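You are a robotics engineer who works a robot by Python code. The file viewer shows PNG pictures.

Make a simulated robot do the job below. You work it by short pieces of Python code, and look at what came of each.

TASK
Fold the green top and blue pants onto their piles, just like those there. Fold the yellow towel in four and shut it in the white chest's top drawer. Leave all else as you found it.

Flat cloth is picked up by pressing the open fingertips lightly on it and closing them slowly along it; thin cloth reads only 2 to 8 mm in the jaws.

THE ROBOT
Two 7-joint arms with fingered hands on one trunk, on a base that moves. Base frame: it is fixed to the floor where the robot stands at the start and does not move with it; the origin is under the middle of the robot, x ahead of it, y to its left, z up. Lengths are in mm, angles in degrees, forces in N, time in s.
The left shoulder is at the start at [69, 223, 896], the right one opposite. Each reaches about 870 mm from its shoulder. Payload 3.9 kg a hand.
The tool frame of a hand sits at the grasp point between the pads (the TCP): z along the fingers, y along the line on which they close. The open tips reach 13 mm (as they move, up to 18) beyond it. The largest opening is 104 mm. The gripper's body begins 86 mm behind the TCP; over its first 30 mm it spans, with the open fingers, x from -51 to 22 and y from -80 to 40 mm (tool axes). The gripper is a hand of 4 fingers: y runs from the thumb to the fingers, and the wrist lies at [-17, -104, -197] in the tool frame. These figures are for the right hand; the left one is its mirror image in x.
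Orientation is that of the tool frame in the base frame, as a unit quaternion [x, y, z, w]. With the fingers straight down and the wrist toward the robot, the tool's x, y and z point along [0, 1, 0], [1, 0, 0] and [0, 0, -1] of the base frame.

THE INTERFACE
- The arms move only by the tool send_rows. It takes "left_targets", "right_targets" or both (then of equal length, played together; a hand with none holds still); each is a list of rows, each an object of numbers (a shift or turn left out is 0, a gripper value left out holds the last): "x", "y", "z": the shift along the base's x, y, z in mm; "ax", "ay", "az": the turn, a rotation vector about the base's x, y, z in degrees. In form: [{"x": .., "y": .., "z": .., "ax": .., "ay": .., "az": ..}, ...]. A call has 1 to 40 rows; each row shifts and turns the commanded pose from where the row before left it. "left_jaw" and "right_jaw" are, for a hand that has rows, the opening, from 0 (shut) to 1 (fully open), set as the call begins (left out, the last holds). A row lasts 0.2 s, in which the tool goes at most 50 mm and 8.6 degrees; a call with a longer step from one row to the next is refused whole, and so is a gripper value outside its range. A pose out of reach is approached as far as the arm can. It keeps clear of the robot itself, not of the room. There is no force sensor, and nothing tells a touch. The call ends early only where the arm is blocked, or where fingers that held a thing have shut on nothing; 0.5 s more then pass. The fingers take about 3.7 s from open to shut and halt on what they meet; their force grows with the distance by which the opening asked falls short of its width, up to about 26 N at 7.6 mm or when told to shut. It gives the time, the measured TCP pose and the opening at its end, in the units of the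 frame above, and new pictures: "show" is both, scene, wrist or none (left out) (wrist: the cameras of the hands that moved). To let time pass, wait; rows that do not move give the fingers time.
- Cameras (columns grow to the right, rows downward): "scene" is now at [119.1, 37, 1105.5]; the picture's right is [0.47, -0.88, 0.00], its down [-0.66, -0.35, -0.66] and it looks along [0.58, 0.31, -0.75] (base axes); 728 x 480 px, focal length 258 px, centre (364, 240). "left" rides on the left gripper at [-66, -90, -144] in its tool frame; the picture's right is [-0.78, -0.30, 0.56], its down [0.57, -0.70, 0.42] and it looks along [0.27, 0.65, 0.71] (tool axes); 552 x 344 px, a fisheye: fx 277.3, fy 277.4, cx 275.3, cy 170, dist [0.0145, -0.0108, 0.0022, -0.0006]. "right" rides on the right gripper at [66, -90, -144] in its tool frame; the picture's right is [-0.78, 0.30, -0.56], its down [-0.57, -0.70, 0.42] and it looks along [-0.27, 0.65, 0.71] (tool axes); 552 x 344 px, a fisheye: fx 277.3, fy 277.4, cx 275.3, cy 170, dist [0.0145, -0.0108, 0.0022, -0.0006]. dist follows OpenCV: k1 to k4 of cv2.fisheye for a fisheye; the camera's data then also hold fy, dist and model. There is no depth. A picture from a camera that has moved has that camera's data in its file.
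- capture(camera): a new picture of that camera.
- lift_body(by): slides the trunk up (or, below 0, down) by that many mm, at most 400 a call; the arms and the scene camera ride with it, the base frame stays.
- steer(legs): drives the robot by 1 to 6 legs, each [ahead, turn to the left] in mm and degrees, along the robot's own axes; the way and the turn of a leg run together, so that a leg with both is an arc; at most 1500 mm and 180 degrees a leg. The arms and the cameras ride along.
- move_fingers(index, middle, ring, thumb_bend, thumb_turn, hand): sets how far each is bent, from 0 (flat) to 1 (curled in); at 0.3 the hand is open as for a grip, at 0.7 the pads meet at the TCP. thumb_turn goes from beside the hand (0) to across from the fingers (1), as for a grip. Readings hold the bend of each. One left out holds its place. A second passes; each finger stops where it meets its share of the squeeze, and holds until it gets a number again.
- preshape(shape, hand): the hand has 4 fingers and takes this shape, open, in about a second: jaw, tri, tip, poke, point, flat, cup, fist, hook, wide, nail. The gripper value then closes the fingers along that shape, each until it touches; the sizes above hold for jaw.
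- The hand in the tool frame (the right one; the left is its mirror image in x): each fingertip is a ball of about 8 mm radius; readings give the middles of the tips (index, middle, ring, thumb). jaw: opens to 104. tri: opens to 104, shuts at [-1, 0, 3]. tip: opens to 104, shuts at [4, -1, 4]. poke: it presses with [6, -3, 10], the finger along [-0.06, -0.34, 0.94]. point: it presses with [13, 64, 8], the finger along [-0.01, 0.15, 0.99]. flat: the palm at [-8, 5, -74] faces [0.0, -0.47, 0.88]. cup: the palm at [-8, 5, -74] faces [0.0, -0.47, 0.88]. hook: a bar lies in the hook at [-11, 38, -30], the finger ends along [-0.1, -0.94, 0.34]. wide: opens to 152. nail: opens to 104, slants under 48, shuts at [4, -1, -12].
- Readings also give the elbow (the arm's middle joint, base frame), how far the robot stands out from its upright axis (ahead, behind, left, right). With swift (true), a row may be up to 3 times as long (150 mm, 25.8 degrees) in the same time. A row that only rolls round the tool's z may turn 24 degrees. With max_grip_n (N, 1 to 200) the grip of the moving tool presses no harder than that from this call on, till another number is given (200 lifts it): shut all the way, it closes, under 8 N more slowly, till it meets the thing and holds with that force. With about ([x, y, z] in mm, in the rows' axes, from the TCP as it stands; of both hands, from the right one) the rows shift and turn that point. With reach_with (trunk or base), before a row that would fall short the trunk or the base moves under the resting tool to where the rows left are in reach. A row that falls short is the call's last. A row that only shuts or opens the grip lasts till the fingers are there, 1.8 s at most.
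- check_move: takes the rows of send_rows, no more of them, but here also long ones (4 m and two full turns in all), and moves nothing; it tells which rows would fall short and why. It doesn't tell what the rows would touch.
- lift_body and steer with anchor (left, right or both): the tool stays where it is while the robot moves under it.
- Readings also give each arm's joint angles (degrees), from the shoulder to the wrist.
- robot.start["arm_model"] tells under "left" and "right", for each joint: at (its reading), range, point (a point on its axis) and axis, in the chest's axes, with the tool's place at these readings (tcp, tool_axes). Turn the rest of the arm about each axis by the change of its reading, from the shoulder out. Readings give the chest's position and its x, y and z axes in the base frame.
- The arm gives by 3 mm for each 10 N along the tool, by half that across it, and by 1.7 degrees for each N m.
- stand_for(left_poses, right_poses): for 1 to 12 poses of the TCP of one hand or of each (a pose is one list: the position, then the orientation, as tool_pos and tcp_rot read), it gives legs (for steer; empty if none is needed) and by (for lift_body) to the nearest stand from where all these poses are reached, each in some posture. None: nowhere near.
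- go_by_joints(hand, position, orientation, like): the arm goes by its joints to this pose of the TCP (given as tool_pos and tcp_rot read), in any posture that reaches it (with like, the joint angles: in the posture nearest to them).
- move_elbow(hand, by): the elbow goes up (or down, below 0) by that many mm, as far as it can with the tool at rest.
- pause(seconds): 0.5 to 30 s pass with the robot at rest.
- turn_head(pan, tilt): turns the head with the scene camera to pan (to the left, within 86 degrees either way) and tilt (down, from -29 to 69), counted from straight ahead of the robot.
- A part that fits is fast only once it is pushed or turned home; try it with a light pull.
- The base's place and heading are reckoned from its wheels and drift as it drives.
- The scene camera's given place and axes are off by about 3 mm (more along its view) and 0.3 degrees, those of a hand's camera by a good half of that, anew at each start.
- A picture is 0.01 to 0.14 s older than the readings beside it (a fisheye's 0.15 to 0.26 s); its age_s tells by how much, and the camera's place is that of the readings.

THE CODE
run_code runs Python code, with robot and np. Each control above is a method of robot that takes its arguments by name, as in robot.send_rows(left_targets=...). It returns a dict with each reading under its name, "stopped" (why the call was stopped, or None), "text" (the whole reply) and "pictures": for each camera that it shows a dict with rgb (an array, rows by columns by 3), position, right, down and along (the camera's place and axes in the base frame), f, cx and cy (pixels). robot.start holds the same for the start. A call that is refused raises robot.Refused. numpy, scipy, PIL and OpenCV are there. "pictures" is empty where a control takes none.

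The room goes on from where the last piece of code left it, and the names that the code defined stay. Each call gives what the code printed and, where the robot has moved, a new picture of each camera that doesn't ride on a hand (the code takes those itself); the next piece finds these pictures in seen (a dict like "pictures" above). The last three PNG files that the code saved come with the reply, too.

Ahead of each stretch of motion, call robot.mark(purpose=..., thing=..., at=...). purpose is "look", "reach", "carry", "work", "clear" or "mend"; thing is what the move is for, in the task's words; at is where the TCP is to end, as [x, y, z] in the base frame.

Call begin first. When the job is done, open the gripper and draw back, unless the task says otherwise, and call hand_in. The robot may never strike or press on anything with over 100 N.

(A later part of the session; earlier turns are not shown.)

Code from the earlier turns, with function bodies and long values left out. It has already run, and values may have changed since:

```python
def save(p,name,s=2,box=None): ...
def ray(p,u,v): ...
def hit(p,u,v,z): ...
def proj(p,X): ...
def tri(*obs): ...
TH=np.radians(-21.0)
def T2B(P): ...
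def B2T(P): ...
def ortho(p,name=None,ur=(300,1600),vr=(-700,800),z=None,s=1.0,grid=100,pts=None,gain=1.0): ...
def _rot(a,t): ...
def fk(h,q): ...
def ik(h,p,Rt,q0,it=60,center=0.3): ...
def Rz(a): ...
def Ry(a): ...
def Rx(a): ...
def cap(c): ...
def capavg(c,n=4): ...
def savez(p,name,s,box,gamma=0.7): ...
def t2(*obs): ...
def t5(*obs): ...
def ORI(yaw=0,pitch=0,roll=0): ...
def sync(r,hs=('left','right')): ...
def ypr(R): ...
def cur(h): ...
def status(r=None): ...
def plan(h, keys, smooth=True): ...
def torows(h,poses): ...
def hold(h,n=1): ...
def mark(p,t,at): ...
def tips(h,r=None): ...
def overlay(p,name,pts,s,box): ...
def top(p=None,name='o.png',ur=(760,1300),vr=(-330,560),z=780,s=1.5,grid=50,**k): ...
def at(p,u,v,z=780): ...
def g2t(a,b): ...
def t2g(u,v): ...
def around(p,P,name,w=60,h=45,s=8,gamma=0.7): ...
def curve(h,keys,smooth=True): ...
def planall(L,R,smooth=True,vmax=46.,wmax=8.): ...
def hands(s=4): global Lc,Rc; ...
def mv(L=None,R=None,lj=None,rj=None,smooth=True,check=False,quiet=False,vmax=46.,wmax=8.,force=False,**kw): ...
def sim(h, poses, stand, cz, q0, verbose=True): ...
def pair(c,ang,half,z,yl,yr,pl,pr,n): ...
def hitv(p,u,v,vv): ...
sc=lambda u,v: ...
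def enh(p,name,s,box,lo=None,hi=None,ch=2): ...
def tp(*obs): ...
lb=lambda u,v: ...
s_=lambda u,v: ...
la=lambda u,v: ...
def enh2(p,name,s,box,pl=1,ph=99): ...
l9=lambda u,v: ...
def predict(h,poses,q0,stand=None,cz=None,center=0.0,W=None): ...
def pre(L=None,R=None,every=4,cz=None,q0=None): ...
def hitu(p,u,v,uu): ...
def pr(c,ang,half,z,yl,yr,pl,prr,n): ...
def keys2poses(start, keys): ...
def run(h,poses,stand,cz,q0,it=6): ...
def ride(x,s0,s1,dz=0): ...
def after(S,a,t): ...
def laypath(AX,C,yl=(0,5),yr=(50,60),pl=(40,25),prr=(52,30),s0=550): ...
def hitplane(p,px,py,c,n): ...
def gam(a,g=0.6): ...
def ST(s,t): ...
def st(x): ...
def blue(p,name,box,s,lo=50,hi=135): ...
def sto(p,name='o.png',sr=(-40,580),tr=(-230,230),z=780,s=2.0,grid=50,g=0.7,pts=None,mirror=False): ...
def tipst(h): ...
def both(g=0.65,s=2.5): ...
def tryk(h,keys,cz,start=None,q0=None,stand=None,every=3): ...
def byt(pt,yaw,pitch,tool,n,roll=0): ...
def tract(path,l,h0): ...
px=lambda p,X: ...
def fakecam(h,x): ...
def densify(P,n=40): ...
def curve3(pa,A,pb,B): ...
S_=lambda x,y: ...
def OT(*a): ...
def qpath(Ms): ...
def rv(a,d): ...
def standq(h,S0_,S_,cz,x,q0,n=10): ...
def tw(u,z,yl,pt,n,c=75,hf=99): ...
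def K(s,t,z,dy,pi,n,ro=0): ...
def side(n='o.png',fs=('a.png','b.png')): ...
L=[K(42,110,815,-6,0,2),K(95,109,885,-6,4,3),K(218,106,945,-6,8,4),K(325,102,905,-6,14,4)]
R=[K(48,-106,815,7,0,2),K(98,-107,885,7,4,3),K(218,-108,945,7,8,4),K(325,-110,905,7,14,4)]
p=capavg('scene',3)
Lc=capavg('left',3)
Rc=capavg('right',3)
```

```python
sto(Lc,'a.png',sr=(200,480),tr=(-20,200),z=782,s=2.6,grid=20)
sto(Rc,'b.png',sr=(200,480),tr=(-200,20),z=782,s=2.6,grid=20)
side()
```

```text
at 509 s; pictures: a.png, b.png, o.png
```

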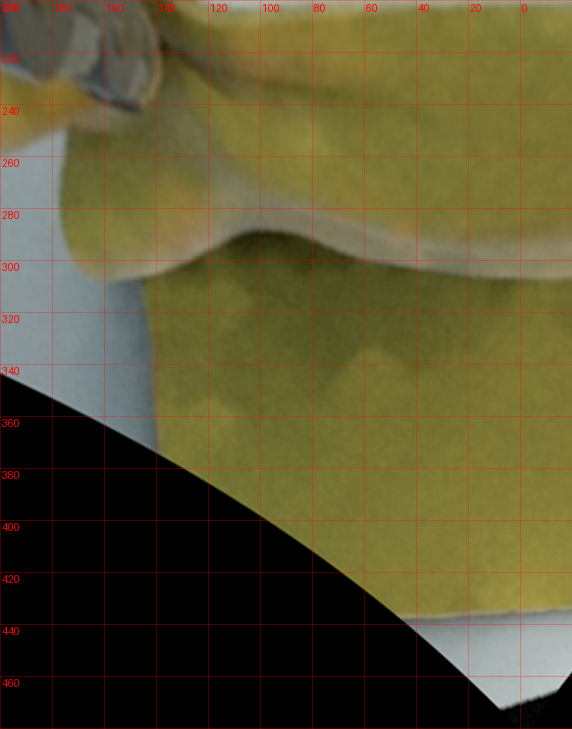

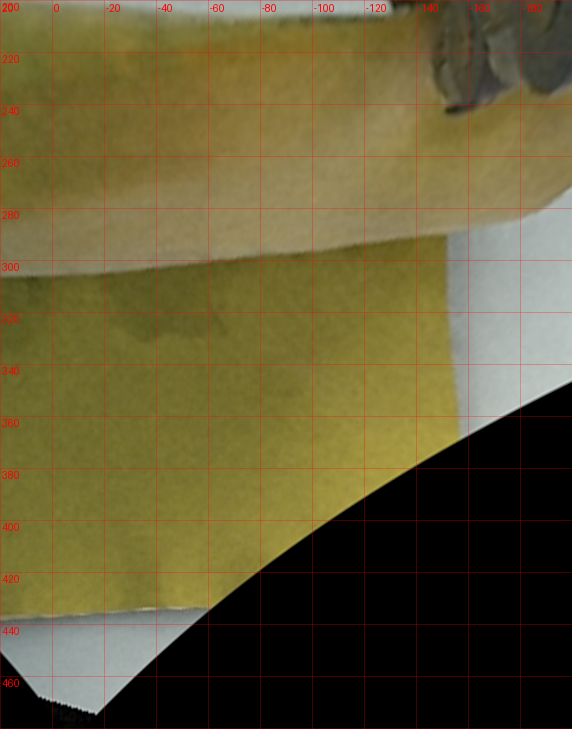

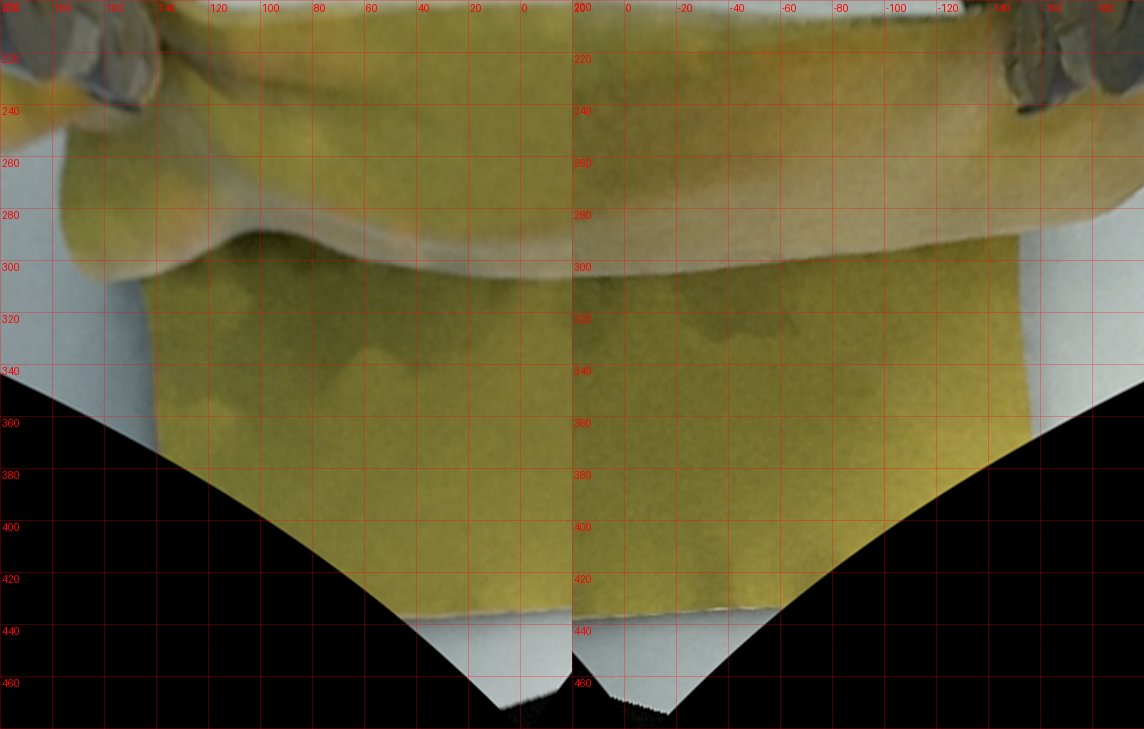

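```python
L=[K(332,96,870,-6,22,3),K(352,92,838,-6,30,3)]
R=[K(332,-112,870,7,22,3),K(352,-114,838,7,30,3)]
pre(L,R,every=3)
mv(L,R)
p=capavg('scene',3);Lc=capavg('left',3);Rc=capavg('right',3);both(0.7,2)
sto(p,'o.png',sr=(100,520),tr=(-230,230),z=790,s=2.2,grid=20)
```

```text
left 0 [994.2 192.8 893. ] q [-14.  53. -54. 133. -32. -46.  65.] e 0 elbow [ 639.  527. 1091.]
left 3 [982.6 190.6 859. ] q [-24.  46. -49. 121. -57. -31.  81.] e 0 elbow [ 589.  500. 1083.]
left 5 [967.3 191.  838. ] q [-30.  42. -42. 114. -87. -22. 105.] e 0 elbow [ 558.  481. 1082.]
right 0 [948.7 -12.4 893. ] q [  24.   58. -101.  135.  -37.  -94.  112.] e 0 elbow [ 814. -350. 1123.]
right 3 [937.8 -12.2 859. ] q [  18.   53. -103.  124.  -50.  -94.  117.] e 0 elbow [ 792. -338. 1097.]
right 5 [922.7 -10.1 838. ] q [  14.   49. -103.  116.  -58.  -95.  120.] e 0 elbow [ 773. -327. 1078.]
left pos [966.3 191.  838.6] ypr [-18.6  30.    0.3] dcmd [-1.  -0.   0.6] w 0.0 elbow [ 560.2  482.9 1083. ] 
     q [-30.  42. -43. 114. -87. -22. 105.] tips [[-7.9, 6.1, 5.0], [11.1, 4.6, 5.3], [29.3, 1.1, 0.7], [2.3, -8.2, 2.4]]
right pos [921.8 -10.1 838.3] ypr [-5.6 30.   0.3] dcmd [-0.9 -0.   0.3] w 0.0 elbow [ 799.4 -321.8 1083.2] 
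     q [  20.   49. -109.  116.  -54.  -99.  123.] tips [[7.1, 4.7, 4.7], [-11.3, 6.2, 4.9], [-29.1, 1.2, 0.8], [-2.1, -9.0, 3.2]]
t 510.6 stopped None chest [ 630.2   90.2 1282.8]
at 511 s; pictures: scene, h.png, o.png
```

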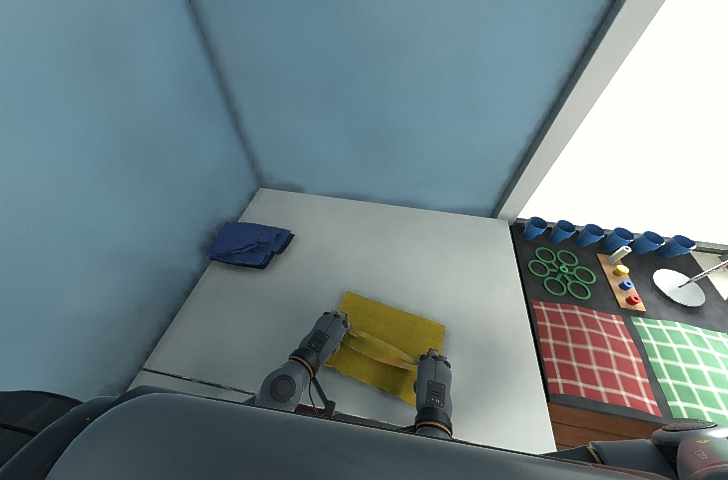

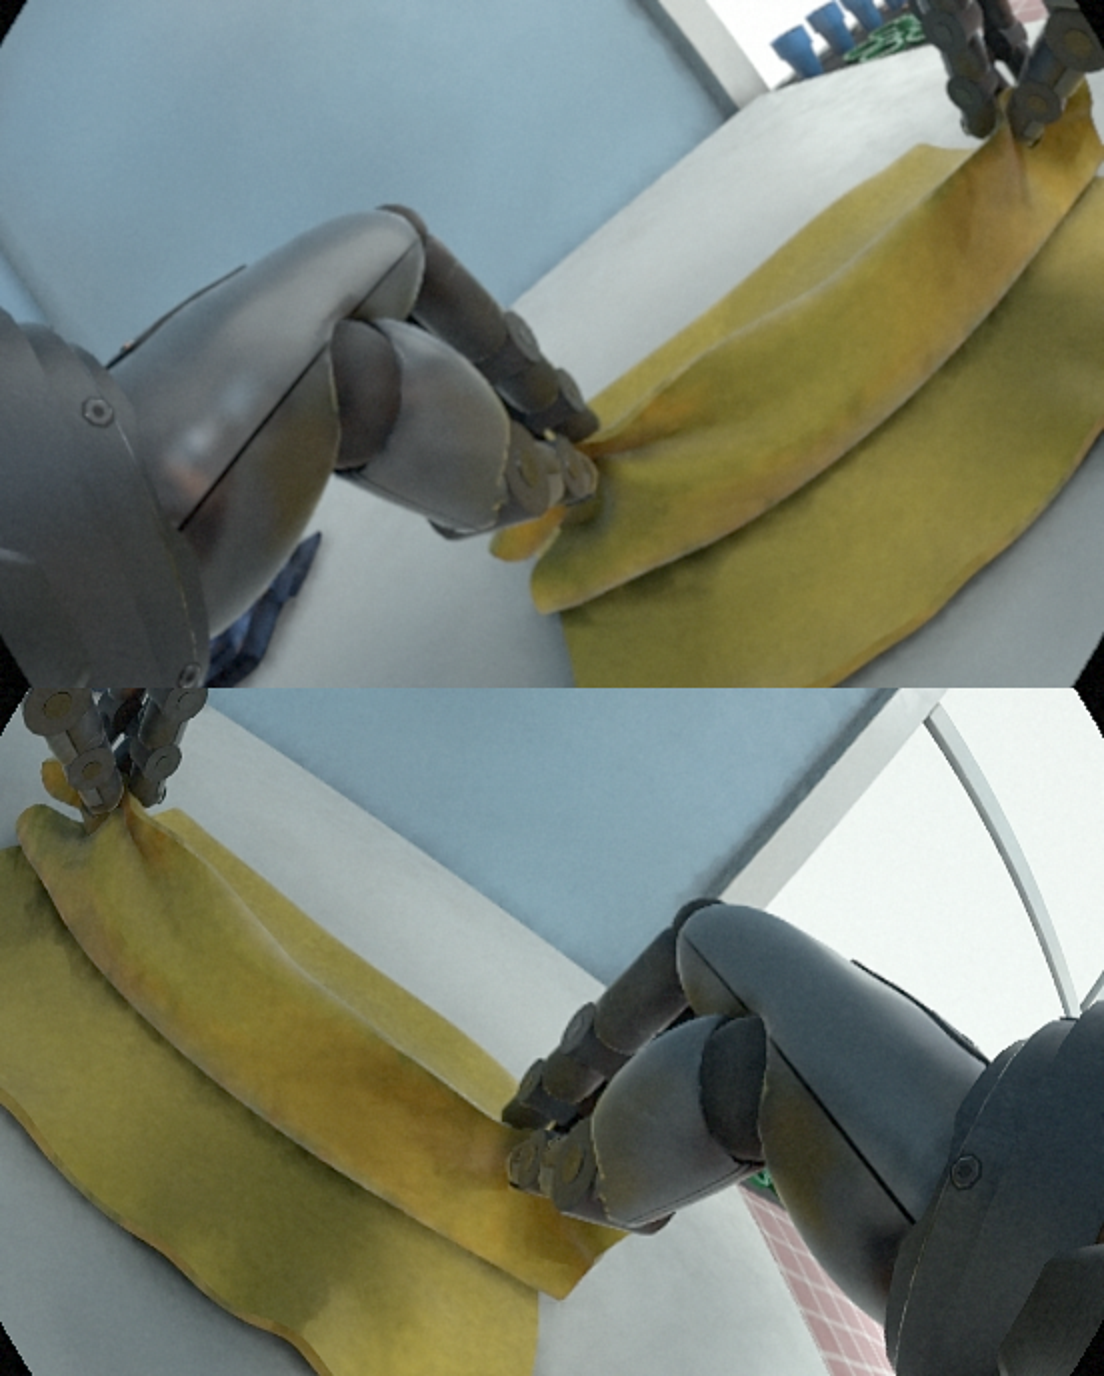

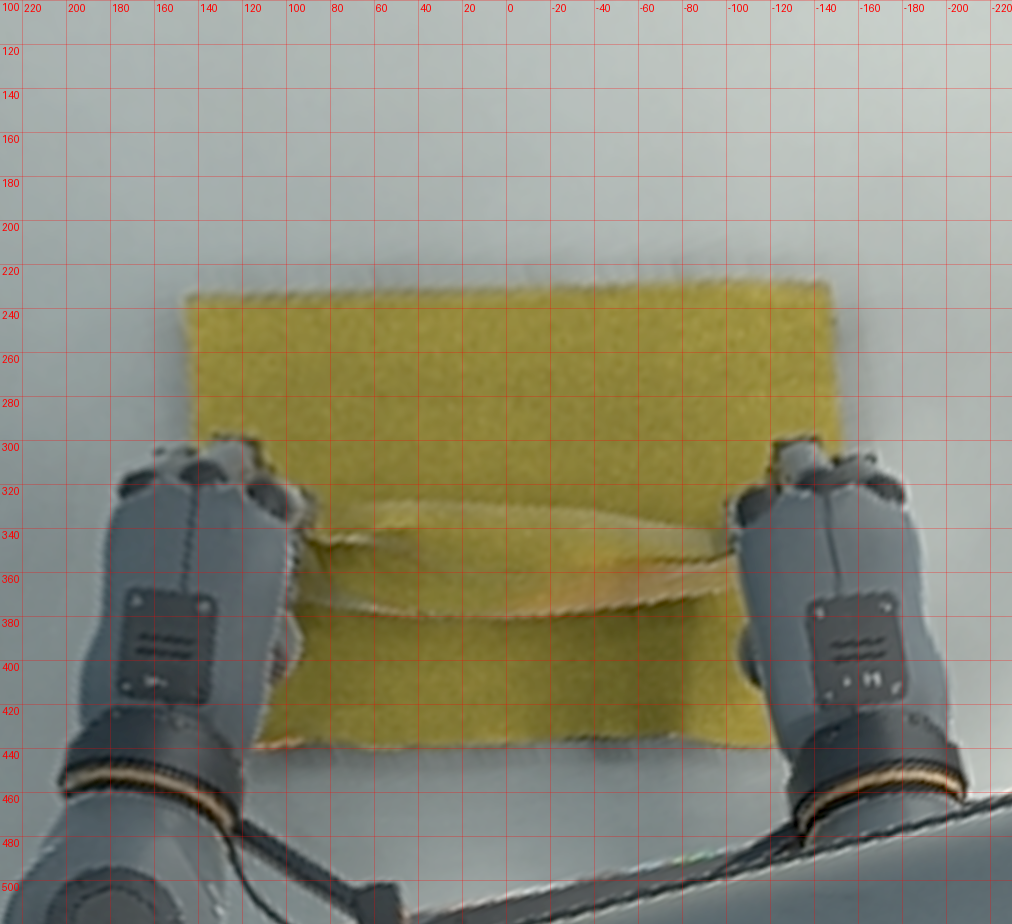

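```python
mark('mend','yellow towel',K(345,92,838,0,0,0))
L=[K(312,97,892,-6,18,3),K(245,101,905,-6,10,3),K(252,101,900,-6,10,1),K(300,97,882,-6,20,3),K(345,92,838,-6,30,3)]
R=[K(316,-112,892,7,18,3),K(252,-110,907,7,10,3),K(259,-110,902,7,10,1),K(306,-112,882,7,20,3),K(351,-114,838,7,30,3)]
mv(L,R)
p=capavg('scene',3);Lc=capavg('left',3);Rc=capavg('right',3);both(0.7,2)
sto(p,'o.png',sr=(100,520),tr=(-230,230),z=790,s=2.2,grid=20)
```

```text
left pos [974.  189.9 837.7] ypr [-18.4  29.8  -0. ] dcmd [-0.1  0.4 -0.3] w 0.0 elbow [ 537.7  451.7 1075. ] 
     q [-34.  35. -37. 113. -89. -15. 102.] tips [[-7.9, 6.1, 5.0], [11.1, 4.6, 5.3], [29.3, 1.1, 0.7], [2.3, -8.2, 2.4]]
right pos [923.3 -10.4 838.2] ypr [-5.6 29.8 -0. ] dcmd [-0.3 -0.1  0.2] w 0.0 elbow [ 797.4 -321.8 1082.9] 
     q [  19.   48. -108.  116.  -54.  -99.  123.] tips [[7.1, 4.7, 4.7], [-11.3, 6.2, 4.9], [-29.1, 1.2, 0.8], [-2.1, -9.0, 3.2]]
t 514.1 stopped None chest [ 631.2   90.5 1283.6]
at 514 s; pictures: scene, h.png, o.png
```

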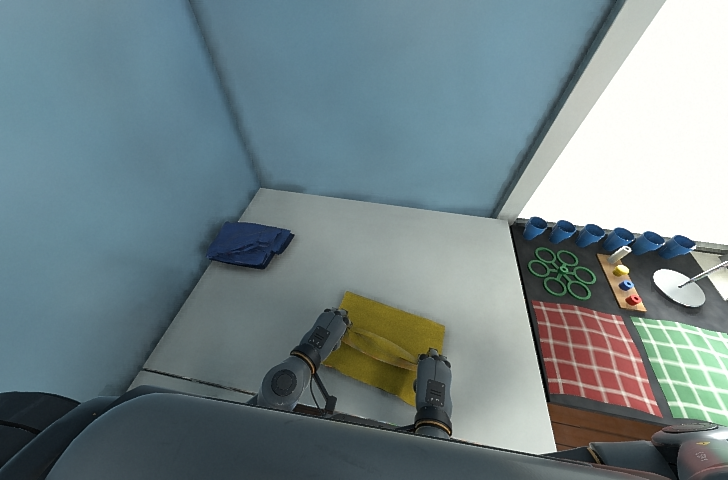

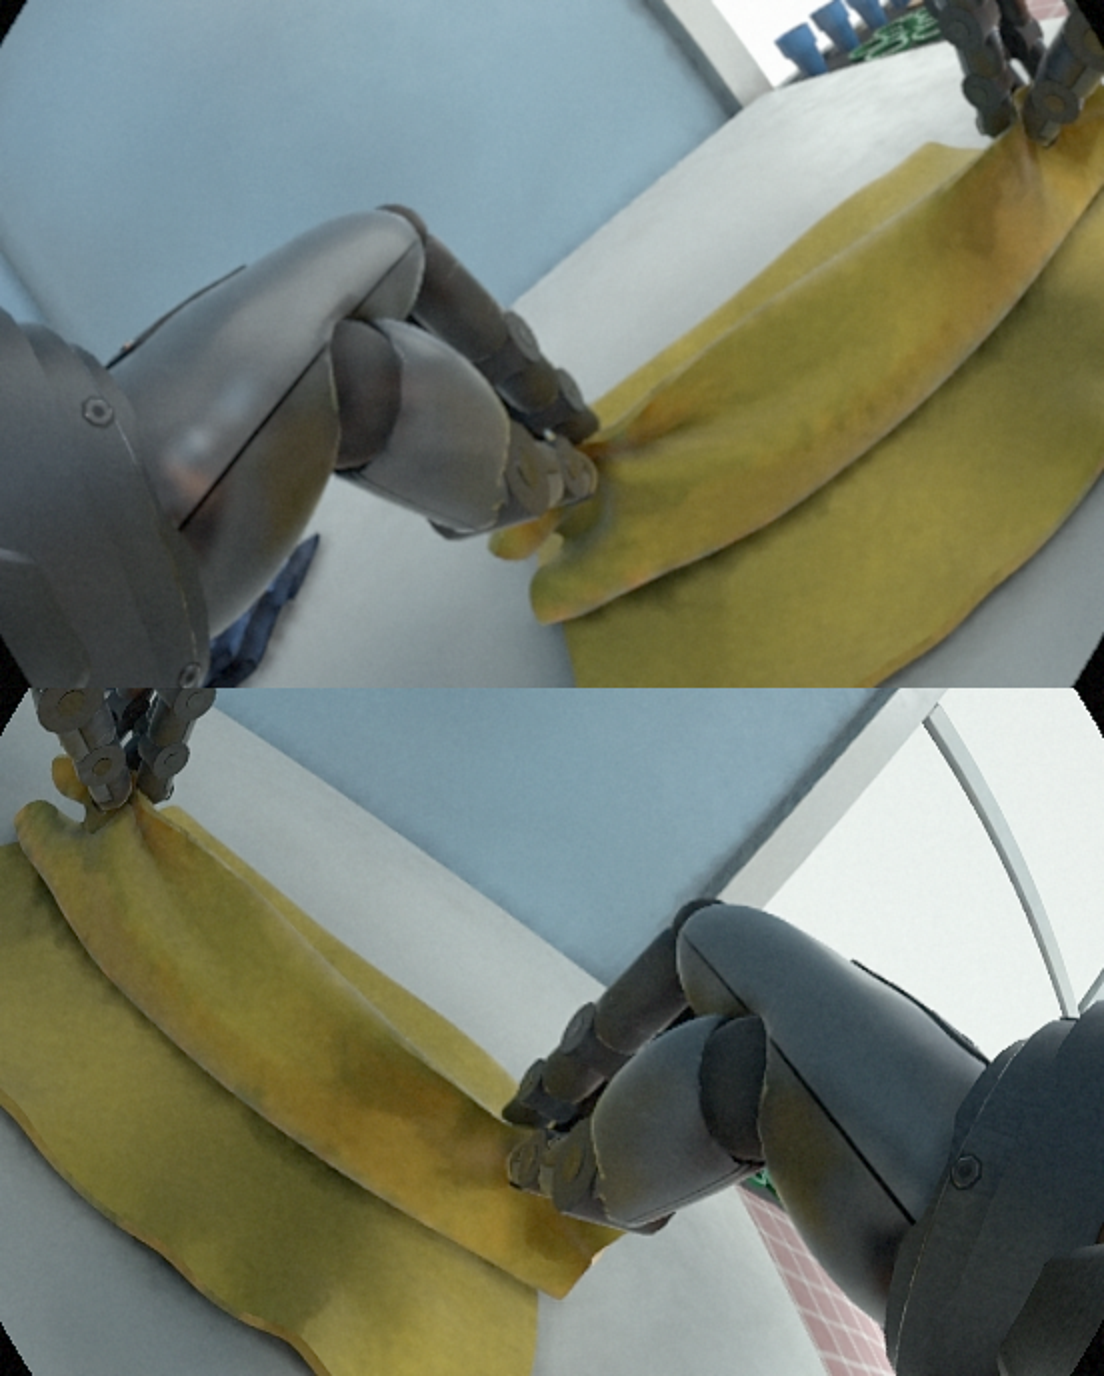

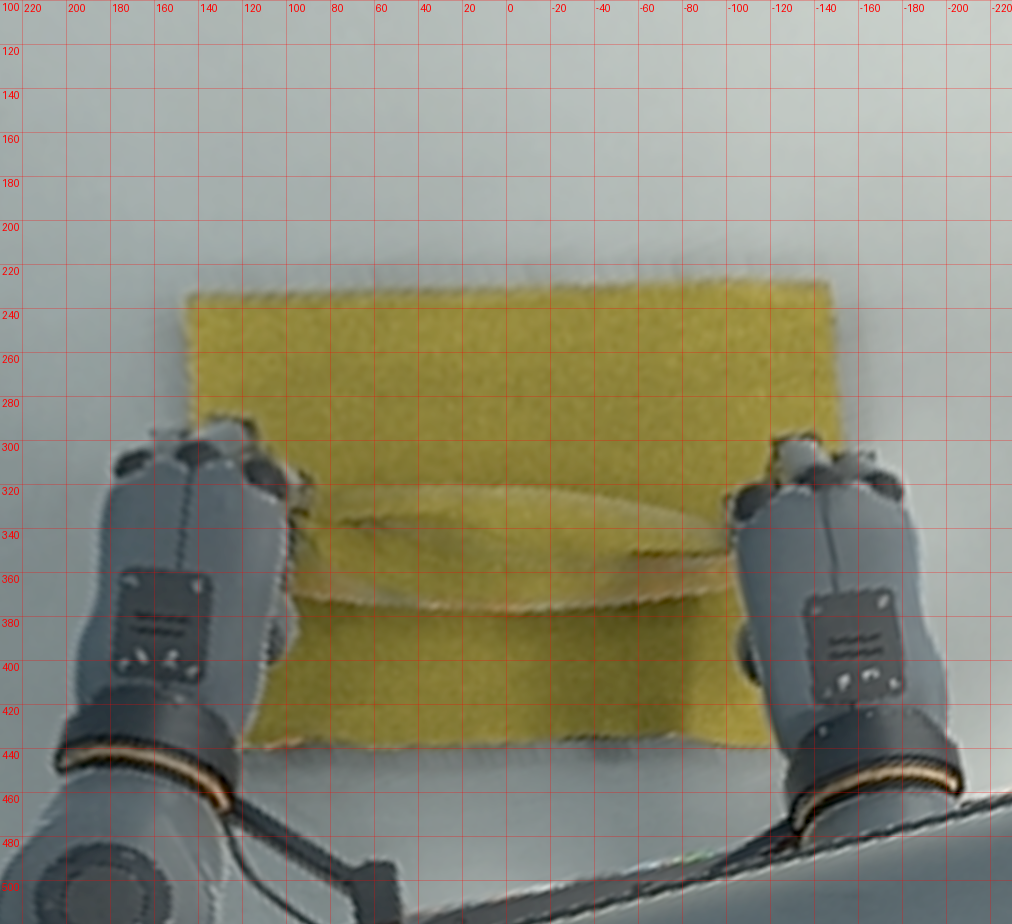

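```python
mark('work','yellow towel',K(402,91,816,0,0,0))
L=[K(380,91,830,-6,32,2),K(403,91,816,-6,32,3)]
R=[K(378,-114,830,7,32,2),K(397,-114,816,7,32,3)]
L2=L+[K(425,91,808,-6,10,4),K(480,91,806,-6,0,5)];R2=R+[K(420,-114,808,7,10,4),K(475,-114,806,7,0,5)]
pre(L2,R2,every=3);mv(L2,R2,check=True)
```

```text
left 0 [954.3 193.2 834.1] q [ -34.   41.  -38.  113. -101.  -19.  117.] e 0 elbow [ 542.  474. 1089.]
left 3 [923.4 199.7 819.9] q [ -33.   47.  -44.  112. -106.  -27.  127.] e 0 elbow [ 552.  499. 1105.]
left 6 [906.9 203.4 810.9] q [-41.  41. -39. 115. -87. -18. 101.] e 0 elbow [ 514.  469. 1107.]
left 9 [887.9 207.5 807.4] q [-33.  48. -52. 126. -42. -38.  63.] e 0 elbow [ 548.  498. 1106.]
left 12 [855.3 214.8 806.1] q [-34.  51. -55. 130. -37. -44.  60.] e 0 elbow [ 550.  511. 1119.]
left 13 [842.1 217.7 806. ] q [-36.  53. -55. 130. -39. -43.  61.] e 0 elbow [ 544.  514. 1128.]
right 0 [908.6  -7.  834.1] q [  16.   47. -108.  114.  -58. -100.  123.] e 0 elbow [ 784. -317. 1074.]
right 3 [884.2  -1.6 819.9] q [   9.   45. -105.  109.  -64.  -99.  123.] e 0 elbow [ 752. -311. 1060.]
right 6 [868.2   1.9 810.9] q [   5.   47. -101.  114.  -59.  -93.  118.] e 0 elbow [ 732. -320. 1065.]
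right 9 [848.2   6.4 807.4] q [  2.  50. -97. 123. -46. -87. 111.] e 0 elbow [ 721. -331. 1074.]
right 12 [815.7  13.6 806.1] q [ -2.  49. -96. 126. -43. -87. 108.] e 0 elbow [ 702. -330. 1072.]
right 13 [802.6  16.5 806. ] q [ -3.  48. -97. 125. -45. -87. 108.] e 0 elbow [ 694. -327. 1070.]
rows 14 | every row is in reach
at 514 s; pictures: scene
```

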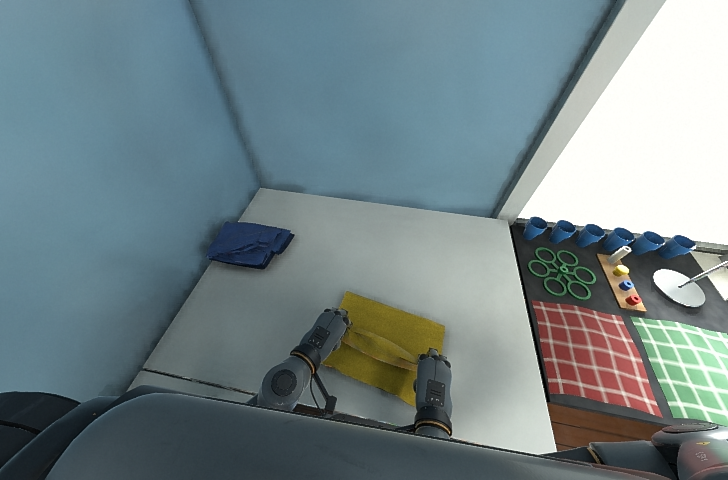

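```python
L=[K(378,91,830,-6,27,2),K(402,91,816,-6,25,3)]
R=[K(378,-114,830,7,29,2),K(397,-114,816,7,27,3)]
mv(L,R)
p=capavg('scene',3);Lc=capavg('left',3);Rc=capavg('right',3);both(0.7,2)
sto(p,'o.png',sr=(100,520),tr=(-230,230),z=790,s=2.2,grid=20)
```

```text
left pos [918.6 201.4 816.3] ypr [-18.8  25.    0. ] dcmd [0.4 0.5 0.3] w 0.0 elbow [ 517.8  467.6 1102.8] 
     q [-40.  40. -38. 114. -93. -17. 107.] tips [[-7.9, 6.1, 5.0], [11.1, 4.6, 5.3], [29.3, 1.1, 0.7], [2.3, -8.2, 2.4]]
right pos [878.2  -1.  816.5] ypr [-5.6 27.3 -0.3] dcmd [-0.5 -0.6  0.5] w 0.0 elbow [ 777.4 -309.  1065.1] 
     q [  15.   44. -111.  112.  -56. -101.  124.] tips [[7.1, 4.7, 4.7], [-11.3, 6.2, 4.9], [-29.1, 1.2, 0.8], [-2.1, -9.0, 3.2]]
t 515.4 stopped None chest [ 631.    90.5 1283.9]
at 516 s; pictures: scene, h.png, o.png
```

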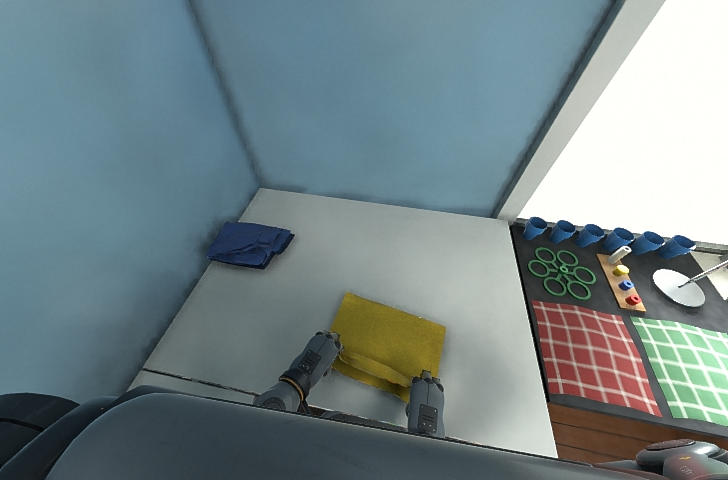

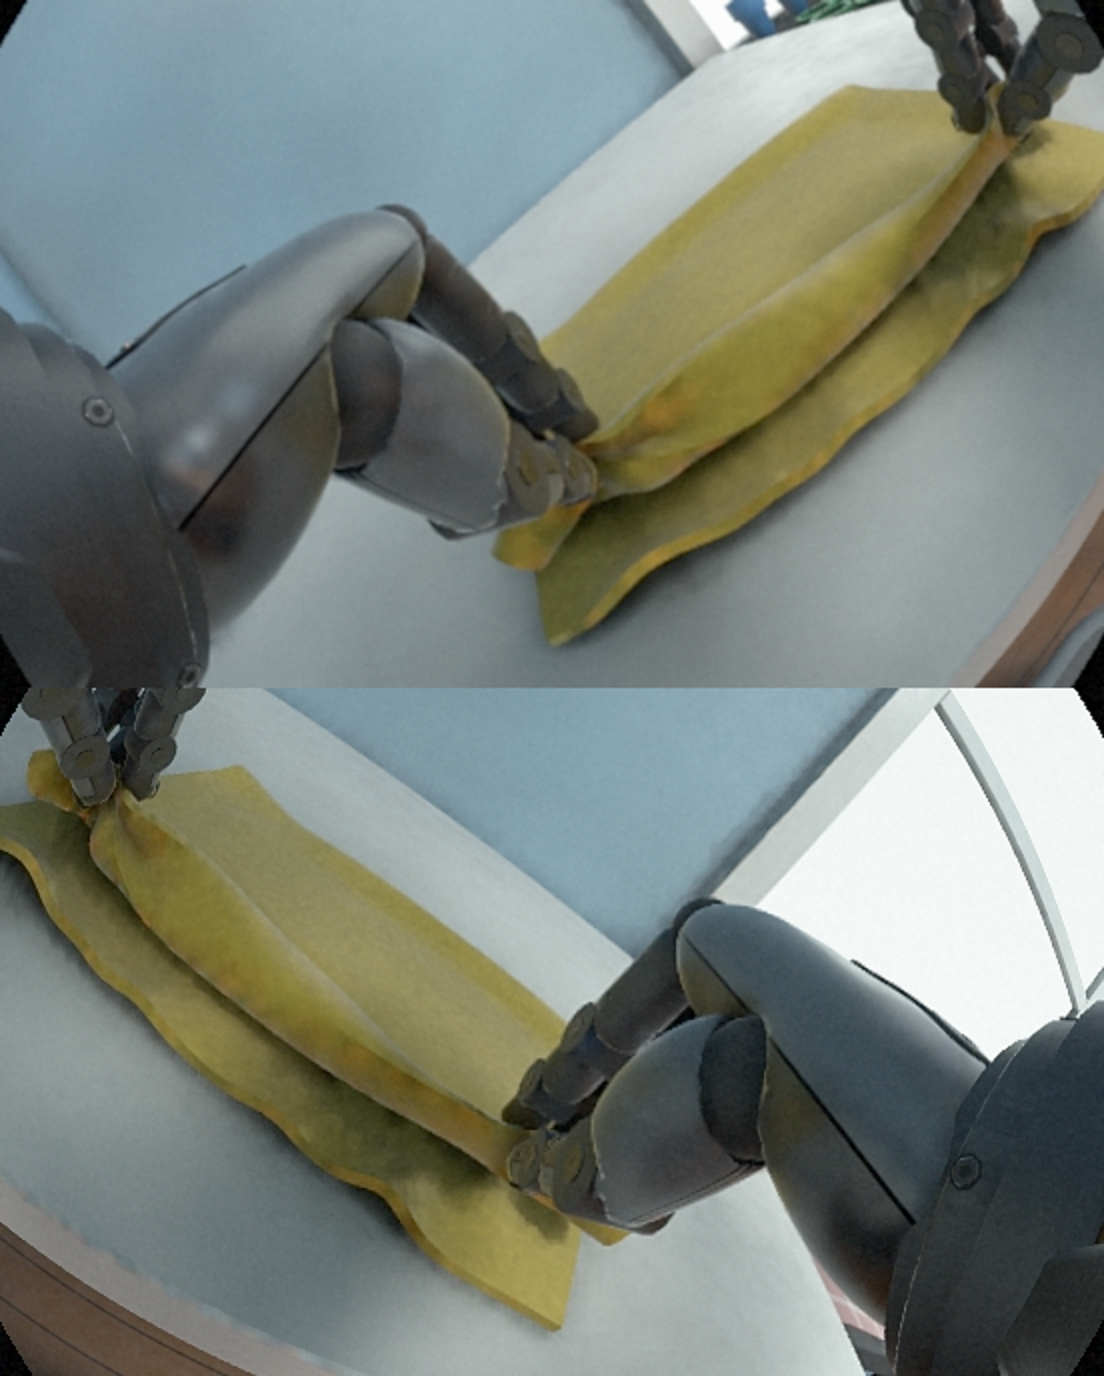

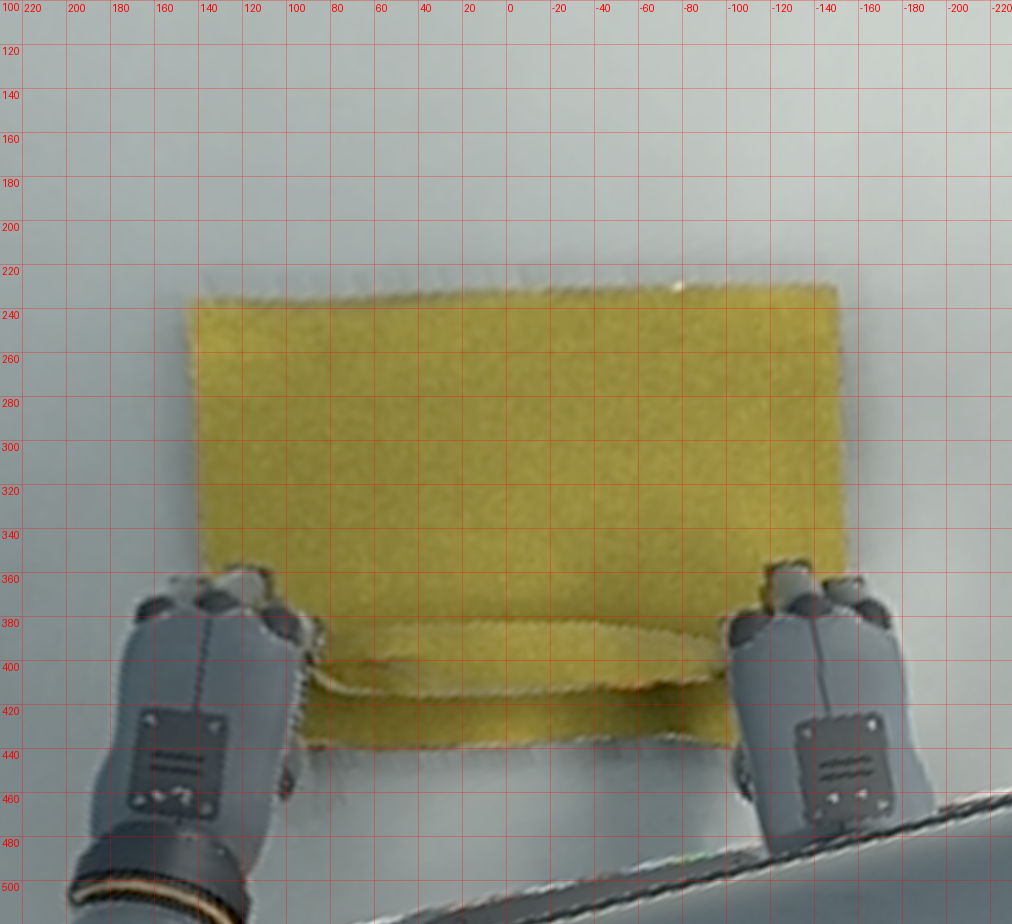

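```python
mark('work','yellow towel',K(485,91,806,0,0,0))
L=[K(409,91,813,-6,13,2),K(428,91,808,-6,0,4),K(486,91,806,-6,0,6),K(492,92,835,-6,0,2)]
R=[K(404,-114,813,7,14,2),K(422,-114,808,7,0,4),K(476,-114,806,7,0,6),K(482,-115,835,7,0,2)]
mv(L,R,lj=0.4,rj=0.4)
p=capavg('scene',3);Lc=capavg('left',3);Rc=capavg('right',3);both(0.7,2)
sto(p,'o.png',sr=(100,520),tr=(-230,230),z=790,s=2.2,grid=20)
```

```text
left pos [830.1 221.4 835.8] ypr [-18.6   0.5  -0.1] dcmd [-0.5  0.1  0.8] w 41.8 elbow [ 525.3  517.6 1149. ] 
     q [-42.  55. -53. 136. -40. -44.  59.] tips [[-9.2, 28.8, 4.1], [11.5, 29.0, 3.7], [31.1, 28.8, -0.4], [-0.3, -29.8, 3.1]]
right pos [794.7  16.1 835.6] ypr [-5.2  0.1  0.2] dcmd [-0.8 -0.9  0.6] w 41.2 elbow [ 758.1 -325.9 1073.1] 
     q [  11.   48. -111.  132.  -39.  -98.  115.] tips [[8.3, 28.6, 4.7], [-10.7, 29.0, 4.4], [-31.8, 28.3, 0.8], [-0.4, -30.2, 2.9]]
t 518.9 stopped None chest [ 630.5   90.1 1282.6]
at 519 s; pictures: scene, h.png, o.png
```

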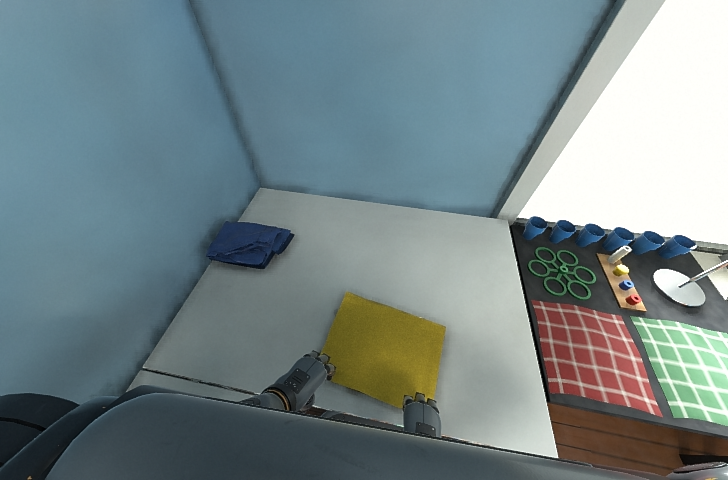

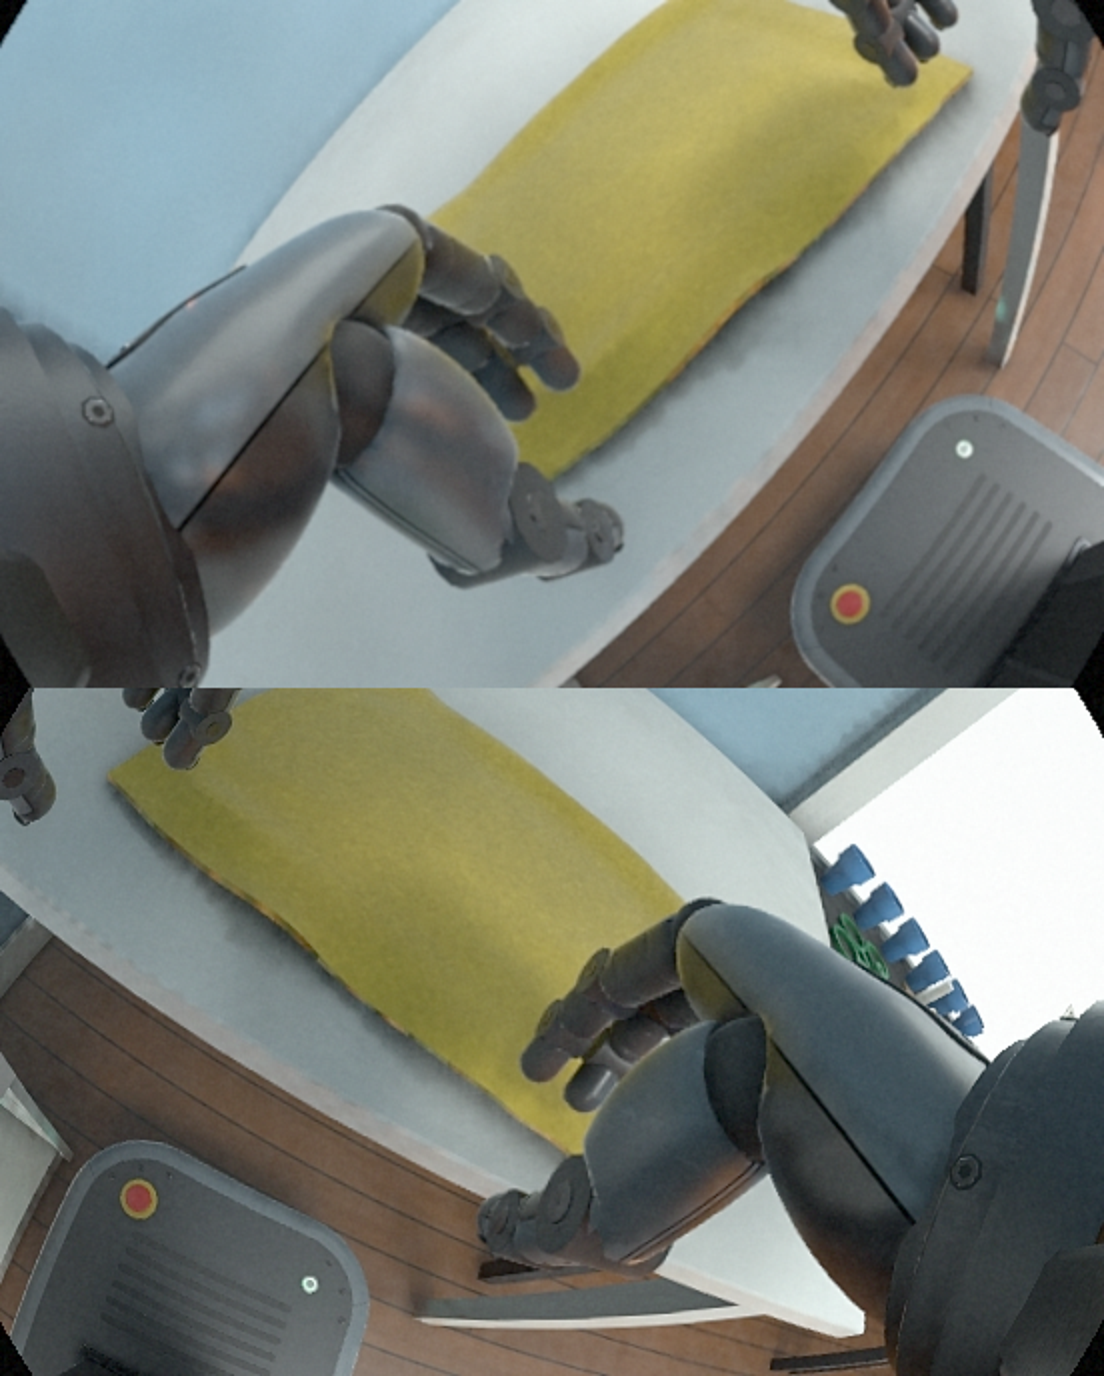

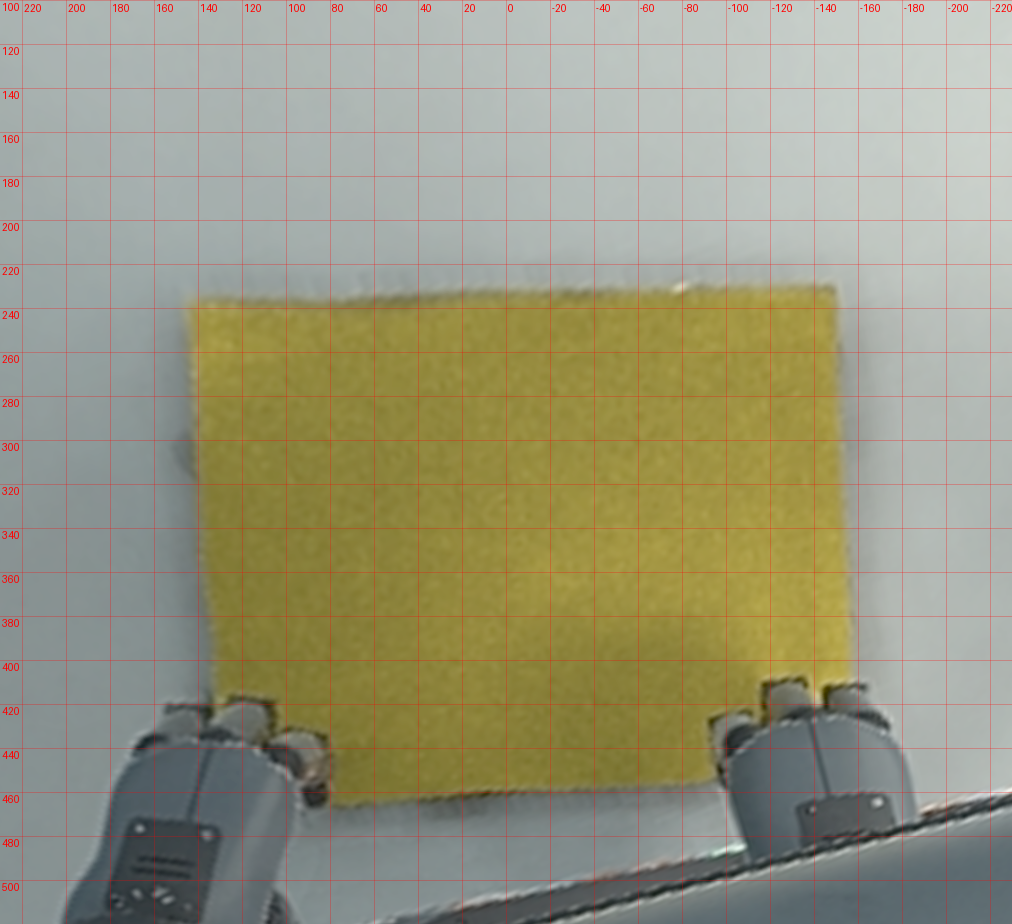

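```python
pics={k:v for k,v in globals().items() if isinstance(v,dict) and 'rgb' in v and 'position' in v}
for k,v in pics.items(): print(k,v['rgb'].shape,B2T(v['position']),np.round(Rz(-np.degrees(TH))@np.array(v['along']),2))
ortho(Lc,'a.png',ur=(0,1100),vr=(-900,400),z=0,s=0.6,grid=100,gain=1.5)
savez(Lc,'b.png',2.5,(0,0,552,344))
```

```text
p (480, 728, 3) [ 754.1  104.6 1487.9] [ 0.6  0.1 -0.8]
R0 (344, 552, 3) [386.7 128.5 972.1] [ 0.7 -0.  -0.7]
L0 (344, 552, 3) [ 189.5  462.4 1013.7] [ 0.5  0.5 -0.7]
S3a (480, 728, 3) [ 636.3   29.3 1418.1] [ 0.7 -0.2 -0.6]
S3 (480, 728, 3) [ 632.4   65.7 1400.7] [ 0.6  0.1 -0.8]
c (344, 552, 3) [1223.4 -342.7 1058.2] [ 0.5  0.9 -0. ]
L4 (344, 552, 3) [832.5 481.9 959.4] [ 0.6 -0.3 -0.7]
S4 (480, 728, 3) [ 631.7   65.5 1400.8] [ 0.6  0.1 -0.8]
L5 (344, 552, 3) [922.8 142.7 978.1] [ 0.1 -0.5 -0.9]
S5 (480, 728, 3) [ 631.5   64.7 1400.8] [ 0.6  0.1 -0.8]
R5 (344, 552, 3) [938.9  24.8 955.9] [-0.1  0.7 -0.7]
S6 (480, 728, 3) [ 632.3   65.9 1400.8] [ 0.6  0.1 -0.8]
L6 (344, 552, 3) [ 855.3  442.  1073. ] [ 0.5 -0.5 -0.7]
Lc (344, 552, 3) [722.9 188.6 979.2] [ 0.7  0.  -0.7]
Rc (344, 552, 3) [710.2  89.7 979. ] [ 0.6 -0.3 -0.7]
S7 (480, 728, 3) [ 540.6  175.7 1539.8] [ 0.1  0.6 -0.8]
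S8 (480, 728, 3) [ 749.5  104.5 1539.9] [ 0.6  0.1 -0.8]
L8 (344, 552, 3) [1019.1  468.8 1069. ] [ 0.6  0.4 -0.7]
L9 (344, 552, 3) [ 892.   484.5 1003.8] [ 0.5 -0.5 -0.7]
S9 (480, 728, 3) [ 749.6  104.5 1538.2] [ 0.6  0.1 -0.8]
P_lay (480, 728, 3) [ 749.5  104.6 1538. ] [ 0.6  0.1 -0.8]
P1 (480, 728, 3) [ 750.2  104.4 1538.7] [ 0.6  0.1 -0.8]
Rc0 (344, 552, 3) [1100.2 -273.3 1063.9] [ 0.8  0.6 -0.2]
at 519 s; pictures: a.png, b.png
```

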